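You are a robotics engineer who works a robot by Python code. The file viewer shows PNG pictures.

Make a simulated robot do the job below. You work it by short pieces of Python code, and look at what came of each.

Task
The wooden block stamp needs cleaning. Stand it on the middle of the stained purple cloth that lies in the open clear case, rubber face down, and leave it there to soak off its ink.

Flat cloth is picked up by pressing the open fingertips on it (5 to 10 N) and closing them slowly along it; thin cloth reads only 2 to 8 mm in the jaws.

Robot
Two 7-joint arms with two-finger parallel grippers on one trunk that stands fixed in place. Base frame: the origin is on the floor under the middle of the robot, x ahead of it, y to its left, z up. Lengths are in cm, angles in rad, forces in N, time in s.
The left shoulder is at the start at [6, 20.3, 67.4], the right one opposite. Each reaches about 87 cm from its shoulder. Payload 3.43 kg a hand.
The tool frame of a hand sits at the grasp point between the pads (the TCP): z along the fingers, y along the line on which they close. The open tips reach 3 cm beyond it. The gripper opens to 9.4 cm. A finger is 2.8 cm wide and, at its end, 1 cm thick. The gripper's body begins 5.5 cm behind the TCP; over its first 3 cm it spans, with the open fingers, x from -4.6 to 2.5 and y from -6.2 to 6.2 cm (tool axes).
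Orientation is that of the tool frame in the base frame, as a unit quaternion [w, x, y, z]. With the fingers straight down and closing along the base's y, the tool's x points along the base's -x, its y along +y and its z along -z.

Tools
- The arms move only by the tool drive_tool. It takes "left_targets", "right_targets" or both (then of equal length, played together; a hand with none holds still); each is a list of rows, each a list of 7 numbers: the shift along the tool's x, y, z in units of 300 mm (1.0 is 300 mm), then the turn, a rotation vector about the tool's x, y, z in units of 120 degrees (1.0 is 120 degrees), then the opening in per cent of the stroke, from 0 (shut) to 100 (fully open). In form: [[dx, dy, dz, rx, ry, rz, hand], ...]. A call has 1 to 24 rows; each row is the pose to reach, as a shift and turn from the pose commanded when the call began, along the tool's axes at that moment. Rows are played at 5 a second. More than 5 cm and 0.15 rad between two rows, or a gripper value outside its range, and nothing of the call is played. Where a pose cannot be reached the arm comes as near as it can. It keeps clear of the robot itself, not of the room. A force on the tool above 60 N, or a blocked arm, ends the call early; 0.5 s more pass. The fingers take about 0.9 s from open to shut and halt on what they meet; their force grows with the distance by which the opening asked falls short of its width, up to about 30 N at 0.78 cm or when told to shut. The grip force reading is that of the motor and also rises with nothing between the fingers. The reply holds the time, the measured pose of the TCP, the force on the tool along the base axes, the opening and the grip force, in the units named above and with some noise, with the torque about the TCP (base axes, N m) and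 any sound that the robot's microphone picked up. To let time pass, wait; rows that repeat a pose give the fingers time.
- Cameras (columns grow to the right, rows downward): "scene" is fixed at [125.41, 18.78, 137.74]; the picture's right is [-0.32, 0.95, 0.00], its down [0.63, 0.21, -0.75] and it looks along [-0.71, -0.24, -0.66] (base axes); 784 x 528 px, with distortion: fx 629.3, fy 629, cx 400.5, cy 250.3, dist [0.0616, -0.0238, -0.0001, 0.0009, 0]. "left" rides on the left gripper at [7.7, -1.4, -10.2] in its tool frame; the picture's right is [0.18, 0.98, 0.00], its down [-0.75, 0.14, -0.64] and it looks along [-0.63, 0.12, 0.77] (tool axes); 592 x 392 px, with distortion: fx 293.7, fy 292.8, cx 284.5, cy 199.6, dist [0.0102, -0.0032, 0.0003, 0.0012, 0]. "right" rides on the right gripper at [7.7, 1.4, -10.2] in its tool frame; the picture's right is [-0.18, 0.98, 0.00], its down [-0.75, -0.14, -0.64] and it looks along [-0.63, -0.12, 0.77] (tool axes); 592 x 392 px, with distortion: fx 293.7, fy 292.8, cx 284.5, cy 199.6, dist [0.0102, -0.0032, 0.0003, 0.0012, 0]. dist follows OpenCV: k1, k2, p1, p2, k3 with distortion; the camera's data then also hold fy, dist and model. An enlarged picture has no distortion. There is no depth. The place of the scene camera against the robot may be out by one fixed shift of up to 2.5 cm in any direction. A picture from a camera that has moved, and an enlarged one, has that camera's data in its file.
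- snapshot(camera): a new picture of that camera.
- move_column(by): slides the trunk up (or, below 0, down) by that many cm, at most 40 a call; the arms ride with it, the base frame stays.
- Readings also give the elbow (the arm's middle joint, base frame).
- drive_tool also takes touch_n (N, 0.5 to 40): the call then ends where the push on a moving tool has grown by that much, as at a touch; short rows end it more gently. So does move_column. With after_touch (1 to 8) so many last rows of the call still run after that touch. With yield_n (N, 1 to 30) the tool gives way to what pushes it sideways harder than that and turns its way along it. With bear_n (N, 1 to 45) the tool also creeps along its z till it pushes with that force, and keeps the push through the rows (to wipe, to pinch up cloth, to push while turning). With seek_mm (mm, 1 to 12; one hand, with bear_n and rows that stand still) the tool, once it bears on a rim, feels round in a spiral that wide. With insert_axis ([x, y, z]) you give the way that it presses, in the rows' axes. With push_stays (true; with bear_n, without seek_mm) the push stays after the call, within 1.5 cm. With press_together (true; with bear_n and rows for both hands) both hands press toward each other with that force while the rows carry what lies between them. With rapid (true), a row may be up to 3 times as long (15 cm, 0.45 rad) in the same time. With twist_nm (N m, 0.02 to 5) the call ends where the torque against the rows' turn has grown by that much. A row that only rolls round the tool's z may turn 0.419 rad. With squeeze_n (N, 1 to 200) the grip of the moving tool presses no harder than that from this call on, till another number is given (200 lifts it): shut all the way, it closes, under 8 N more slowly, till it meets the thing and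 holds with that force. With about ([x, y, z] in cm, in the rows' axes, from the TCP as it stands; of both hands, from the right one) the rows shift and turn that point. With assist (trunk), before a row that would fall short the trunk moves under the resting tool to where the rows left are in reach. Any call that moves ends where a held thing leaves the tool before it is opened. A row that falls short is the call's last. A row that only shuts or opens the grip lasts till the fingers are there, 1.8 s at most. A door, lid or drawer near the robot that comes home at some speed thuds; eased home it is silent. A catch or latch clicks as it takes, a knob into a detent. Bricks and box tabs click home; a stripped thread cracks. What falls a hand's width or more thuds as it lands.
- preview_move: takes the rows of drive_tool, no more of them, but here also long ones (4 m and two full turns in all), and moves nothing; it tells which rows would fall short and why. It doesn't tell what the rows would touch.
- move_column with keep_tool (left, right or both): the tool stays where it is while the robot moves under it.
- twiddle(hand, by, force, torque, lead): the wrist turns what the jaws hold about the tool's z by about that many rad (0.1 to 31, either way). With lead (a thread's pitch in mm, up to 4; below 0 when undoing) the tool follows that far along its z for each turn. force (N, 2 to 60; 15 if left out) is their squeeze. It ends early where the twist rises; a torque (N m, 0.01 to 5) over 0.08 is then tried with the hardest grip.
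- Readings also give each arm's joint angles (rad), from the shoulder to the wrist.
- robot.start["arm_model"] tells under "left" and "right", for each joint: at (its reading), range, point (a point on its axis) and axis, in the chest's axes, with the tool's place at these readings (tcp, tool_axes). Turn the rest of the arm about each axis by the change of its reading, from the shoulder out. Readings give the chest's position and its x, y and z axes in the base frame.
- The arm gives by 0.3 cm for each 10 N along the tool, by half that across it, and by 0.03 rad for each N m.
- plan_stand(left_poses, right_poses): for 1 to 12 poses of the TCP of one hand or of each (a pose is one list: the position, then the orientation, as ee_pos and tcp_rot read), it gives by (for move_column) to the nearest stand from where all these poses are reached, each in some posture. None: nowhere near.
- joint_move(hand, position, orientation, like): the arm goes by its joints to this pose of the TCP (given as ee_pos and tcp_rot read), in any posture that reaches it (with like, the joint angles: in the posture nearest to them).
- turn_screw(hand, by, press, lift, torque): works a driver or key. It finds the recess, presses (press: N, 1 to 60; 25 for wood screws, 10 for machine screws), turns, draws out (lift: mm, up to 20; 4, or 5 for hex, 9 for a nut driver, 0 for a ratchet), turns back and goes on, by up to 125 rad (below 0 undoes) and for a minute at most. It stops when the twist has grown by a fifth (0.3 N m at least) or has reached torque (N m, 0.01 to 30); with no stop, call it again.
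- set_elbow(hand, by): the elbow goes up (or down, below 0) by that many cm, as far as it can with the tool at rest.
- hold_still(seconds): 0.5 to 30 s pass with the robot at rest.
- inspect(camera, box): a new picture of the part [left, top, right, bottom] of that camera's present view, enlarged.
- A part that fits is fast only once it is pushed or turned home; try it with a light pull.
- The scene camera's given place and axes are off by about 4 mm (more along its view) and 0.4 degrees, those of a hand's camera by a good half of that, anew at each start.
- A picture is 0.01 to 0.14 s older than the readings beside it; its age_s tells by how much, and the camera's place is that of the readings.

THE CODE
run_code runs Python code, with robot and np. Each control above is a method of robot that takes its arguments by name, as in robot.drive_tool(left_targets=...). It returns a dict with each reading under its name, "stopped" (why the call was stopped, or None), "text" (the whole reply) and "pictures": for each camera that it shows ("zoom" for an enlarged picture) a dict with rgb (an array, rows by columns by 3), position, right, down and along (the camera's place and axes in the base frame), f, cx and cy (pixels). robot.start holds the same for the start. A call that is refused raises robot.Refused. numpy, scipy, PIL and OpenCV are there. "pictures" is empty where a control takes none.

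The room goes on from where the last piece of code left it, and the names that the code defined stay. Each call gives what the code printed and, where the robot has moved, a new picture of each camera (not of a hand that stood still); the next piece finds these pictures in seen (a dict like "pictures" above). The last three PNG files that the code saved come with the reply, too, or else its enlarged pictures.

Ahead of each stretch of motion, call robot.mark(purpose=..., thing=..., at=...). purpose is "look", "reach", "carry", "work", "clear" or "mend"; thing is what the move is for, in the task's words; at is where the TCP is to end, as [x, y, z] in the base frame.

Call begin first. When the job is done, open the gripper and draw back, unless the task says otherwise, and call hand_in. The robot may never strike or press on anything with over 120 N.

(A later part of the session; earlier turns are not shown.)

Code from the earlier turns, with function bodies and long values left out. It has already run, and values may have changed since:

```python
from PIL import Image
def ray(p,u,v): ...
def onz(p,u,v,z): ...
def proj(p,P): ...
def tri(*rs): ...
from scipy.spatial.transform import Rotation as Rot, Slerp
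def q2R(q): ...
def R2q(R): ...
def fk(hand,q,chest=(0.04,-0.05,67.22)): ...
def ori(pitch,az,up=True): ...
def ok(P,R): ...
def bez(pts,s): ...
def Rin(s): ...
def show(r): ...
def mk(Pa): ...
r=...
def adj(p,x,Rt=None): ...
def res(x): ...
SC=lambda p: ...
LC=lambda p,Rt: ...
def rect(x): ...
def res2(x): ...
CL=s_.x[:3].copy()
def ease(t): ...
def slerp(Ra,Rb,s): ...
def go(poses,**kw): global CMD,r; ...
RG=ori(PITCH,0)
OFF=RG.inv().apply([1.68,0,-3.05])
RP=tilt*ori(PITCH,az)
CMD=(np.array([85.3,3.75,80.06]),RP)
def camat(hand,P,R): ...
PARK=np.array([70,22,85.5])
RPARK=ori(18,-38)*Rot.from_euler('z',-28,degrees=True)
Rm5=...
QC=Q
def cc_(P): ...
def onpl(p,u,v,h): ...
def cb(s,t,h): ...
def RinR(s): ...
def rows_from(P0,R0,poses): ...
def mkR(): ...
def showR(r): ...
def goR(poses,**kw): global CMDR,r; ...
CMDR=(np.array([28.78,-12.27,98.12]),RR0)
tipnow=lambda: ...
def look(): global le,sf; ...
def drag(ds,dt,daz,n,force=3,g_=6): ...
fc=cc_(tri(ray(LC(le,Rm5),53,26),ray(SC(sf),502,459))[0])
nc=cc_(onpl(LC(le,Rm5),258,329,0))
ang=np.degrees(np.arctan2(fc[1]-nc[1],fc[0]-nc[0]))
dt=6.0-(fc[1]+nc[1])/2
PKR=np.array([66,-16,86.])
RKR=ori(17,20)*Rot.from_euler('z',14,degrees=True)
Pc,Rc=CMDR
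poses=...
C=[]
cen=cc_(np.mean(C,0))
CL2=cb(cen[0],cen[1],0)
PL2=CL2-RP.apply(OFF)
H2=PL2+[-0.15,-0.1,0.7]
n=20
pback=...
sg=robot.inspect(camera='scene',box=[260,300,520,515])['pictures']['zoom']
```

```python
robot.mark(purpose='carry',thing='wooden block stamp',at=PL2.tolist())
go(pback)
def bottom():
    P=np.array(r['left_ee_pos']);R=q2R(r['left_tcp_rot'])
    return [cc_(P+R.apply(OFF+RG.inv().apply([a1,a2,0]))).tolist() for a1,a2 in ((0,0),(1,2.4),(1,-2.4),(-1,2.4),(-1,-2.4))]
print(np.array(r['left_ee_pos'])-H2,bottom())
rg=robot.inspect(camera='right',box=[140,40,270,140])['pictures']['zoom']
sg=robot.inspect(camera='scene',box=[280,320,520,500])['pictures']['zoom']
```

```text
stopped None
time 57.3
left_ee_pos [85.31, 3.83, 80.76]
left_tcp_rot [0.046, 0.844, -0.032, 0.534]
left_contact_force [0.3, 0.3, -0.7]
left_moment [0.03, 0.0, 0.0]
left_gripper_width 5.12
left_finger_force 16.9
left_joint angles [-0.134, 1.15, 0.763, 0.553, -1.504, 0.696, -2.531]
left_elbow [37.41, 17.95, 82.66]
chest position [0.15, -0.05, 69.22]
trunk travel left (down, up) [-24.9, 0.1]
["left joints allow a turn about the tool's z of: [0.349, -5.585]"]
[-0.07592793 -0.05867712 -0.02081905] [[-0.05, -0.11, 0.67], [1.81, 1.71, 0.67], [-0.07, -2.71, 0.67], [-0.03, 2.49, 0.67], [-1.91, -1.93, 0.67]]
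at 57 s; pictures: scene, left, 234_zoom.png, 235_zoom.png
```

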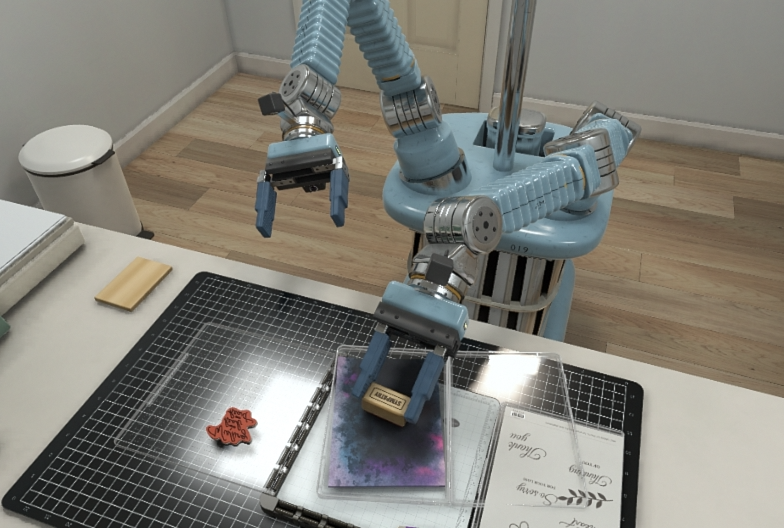

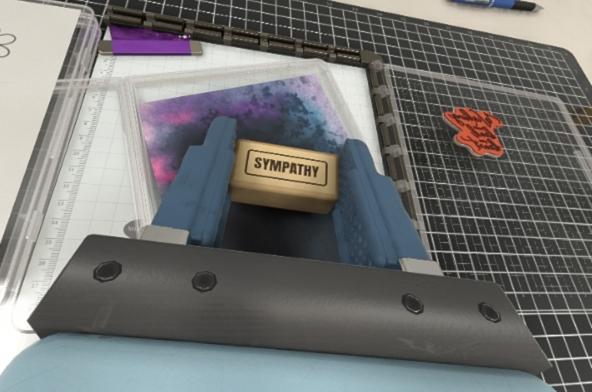

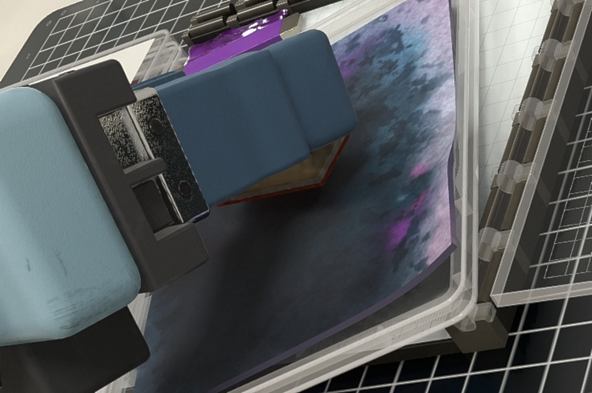

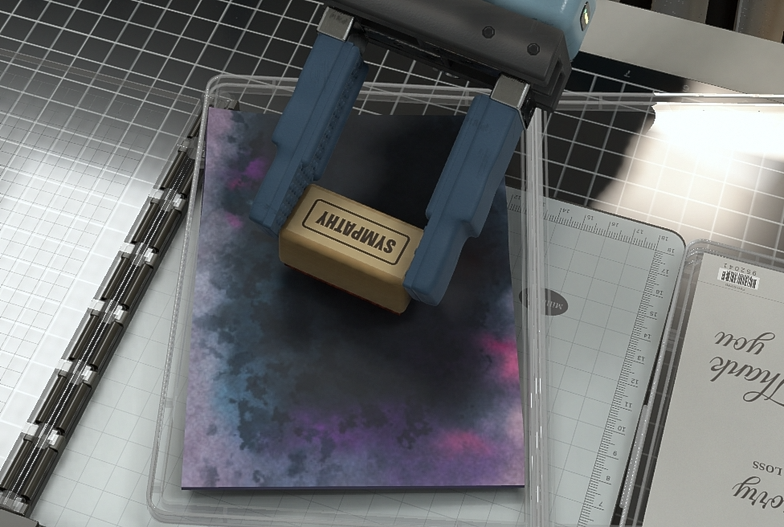

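```python
D=QC.apply([0.25,0.1,-0.52]);Pc=CMD[0];REL=Pc+D
robot.mark(purpose='carry',thing='wooden block stamp',at=REL.tolist())
go([(Pc+D*s,RP,0) for s in (0.35,0.75,1)]+[(REL,RP,74)])
print(bottom())
rg=robot.inspect(camera='right',box=[140,40,270,140])['pictures']['zoom']
sg=robot.inspect(camera='scene',box=[280,320,520,500])['pictures']['zoom']
```

```text
stopped None
time 58.4
left_ee_pos [85.54, 4.21, 80.18]
left_tcp_rot [0.046, 0.844, -0.033, 0.533]
left_contact_force [-0.7, -0.2, 0.5]
left_moment [0.0, 0.04, -0.01]
left_gripper_width 6.91
left_finger_force 0.1
left_joint angles [-0.129, 1.157, 0.759, 0.552, -1.503, 0.686, -2.532]
left_elbow [37.67, 17.87, 82.31]
chest position [0.15, -0.05, 69.22]
trunk travel left (down, up) [-24.9, 0.1]
["left joints allow a turn about the tool's z of: [0.349, -5.585]"]
[[0.29, 0.21, 0.11], [2.16, 2.02, 0.1], [0.27, -2.39, 0.1], [0.32, 2.81, 0.11], [-1.57, -1.6, 0.11]]
at 58 s; pictures: scene, left, 239_zoom.png, 240_zoom.png
```

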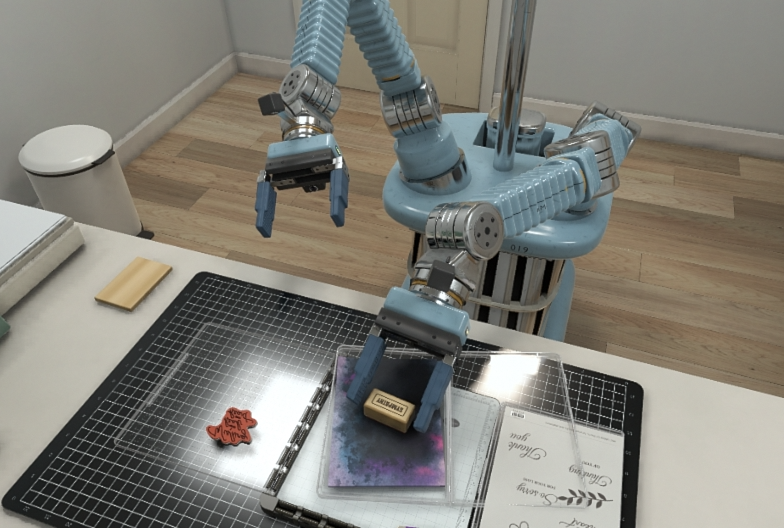

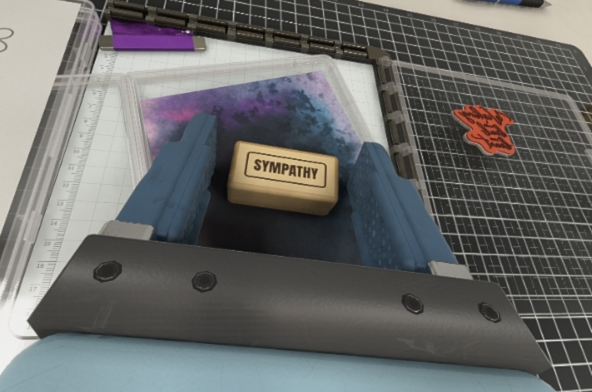

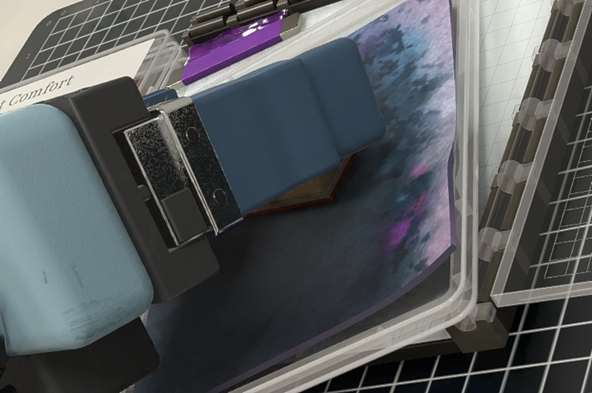

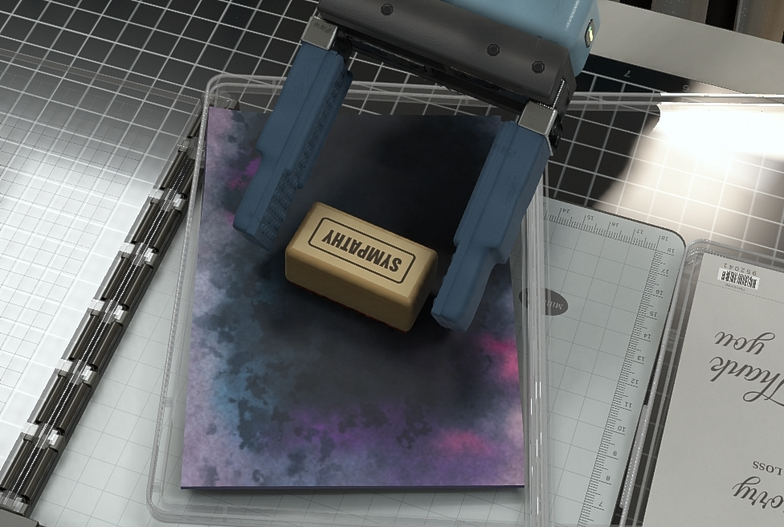

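```python
END=np.array([68,9,88.]);n=14;Pc=CMD[0]
poses=[(bez([Pc,Pc+[-4.5,0.6,5.5],END],ease(t)),RP,74+26*ease((t-0.2)/0.6)) for t in np.arange(1,n+1)/n]
robot.mark(purpose='clear',thing='wooden block stamp',at=END.tolist())
go(poses)
Rm6=q2R(r['left_tcp_rot'])
rg=robot.inspect(camera='right',box=[140,40,270,140])['pictures']['zoom']
sg=robot.inspect(camera='scene',box=[280,320,520,500])['pictures']['zoom']
sh_=robot.inspect(camera='scene',box=[335,370,445,445])['pictures']['zoom']
```

```text
stopped None
time 62.3
left_ee_pos [67.85, 9.0, 87.86]
left_tcp_rot [0.045, 0.844, -0.03, 0.534]
left_contact_force [0.2, -0.2, 0.3]
left_moment [0.0, 0.01, -0.02]
left_gripper_width 9.44
left_finger_force 0.1
left_joint angles [0.147, 0.459, 0.744, 1.564, -1.576, 0.653, -1.955]
left_elbow [23.92, 30.42, 97.27]
chest position [0.1, -0.03, 69.46]
trunk travel left (down, up) [-24.9, 0.1]
["left joints allow a turn about the tool's z of: [1.047, -4.887]"]
at 62 s; pictures: scene, left, 244_zoom.png, 245_zoom.png, 246_zoom.png
```

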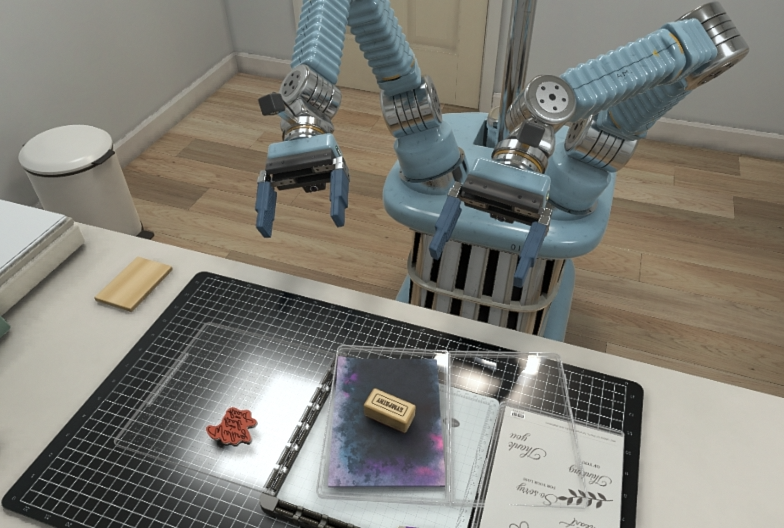

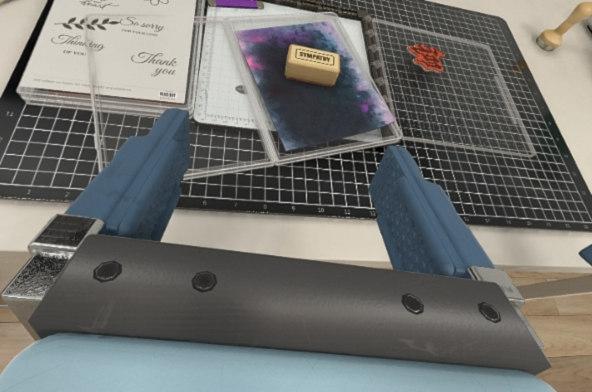

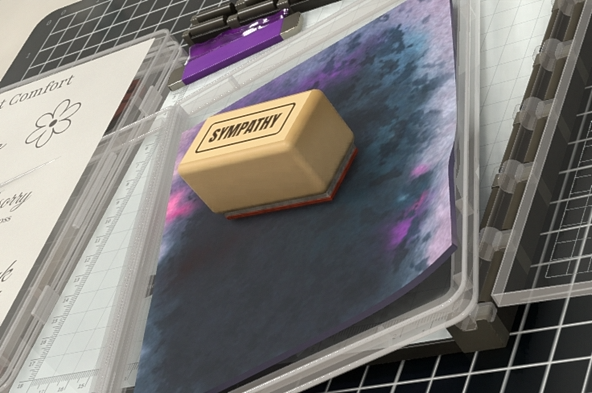

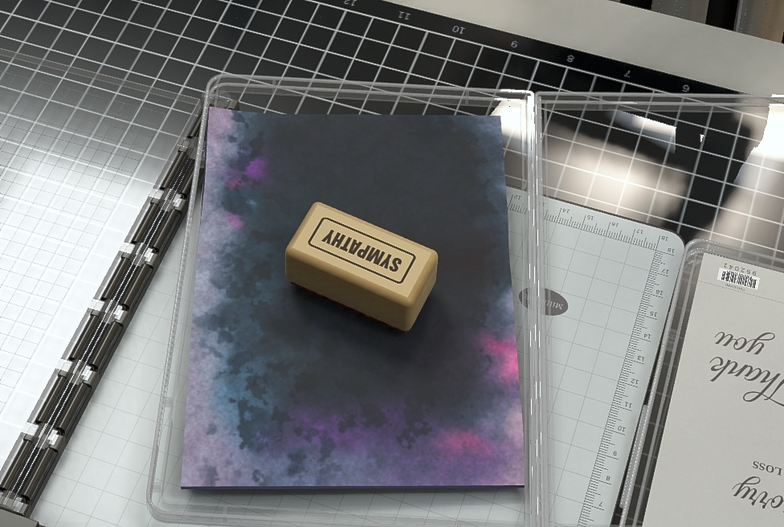

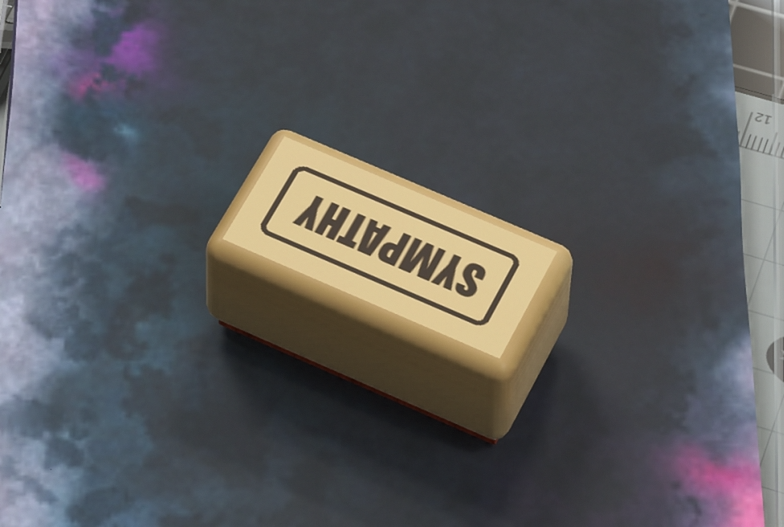

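```python
P,e_=tri(ray(LC(seen['left'],Rm6),314.5,57.5),ray(SC(sh_),390,245));print('stamp top in case axes',cc_(P),e_,'cloth middle',cen)
x_=robot.hold_still(seconds=2)
s2_=robot.inspect(camera='scene',box=[280,320,520,500])['pictures']['zoom']
print('change',np.abs(s2_['rgb'].astype(float)-sg['rgb']).mean())
now=robot.snapshot(camera='scene')['pictures']['scene']['rgb']
Image.fromarray(np.vstack([robot.start['pictures']['scene']['rgb'][200:],now[200:]])).save('cmp.png')
```

```text
stamp top in case axes [0.17 0.17 2.3 ] [0.08, 0.08] cloth middle [ 0.23 -0.    0.16]
change 0.9468601956911797
at 64 s; pictures: scene, cmp.png
```

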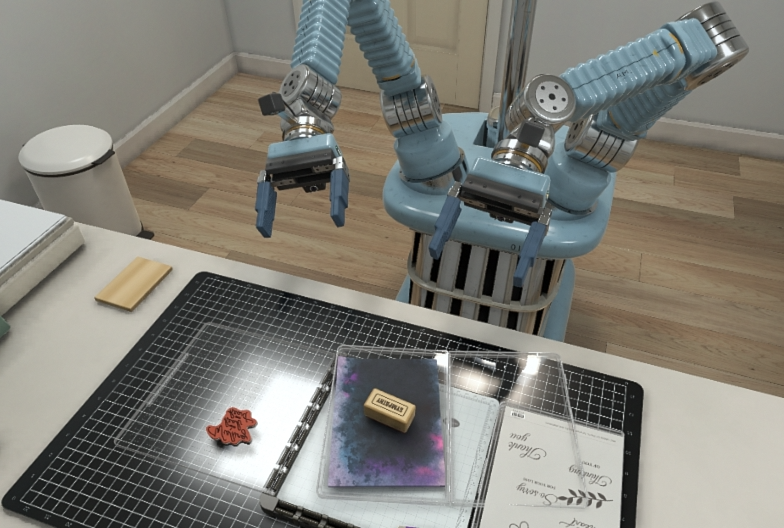

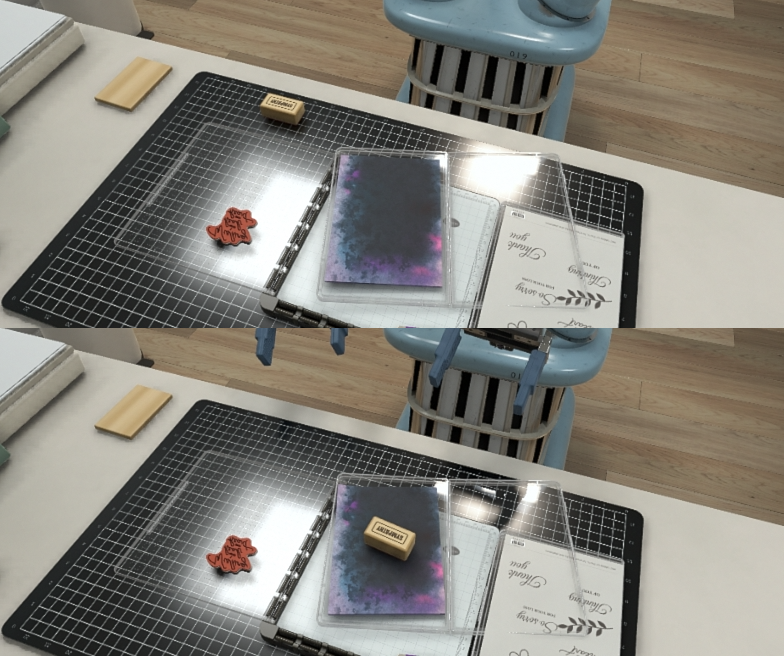

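Request:
hand_in()

```text
Handed in.
```

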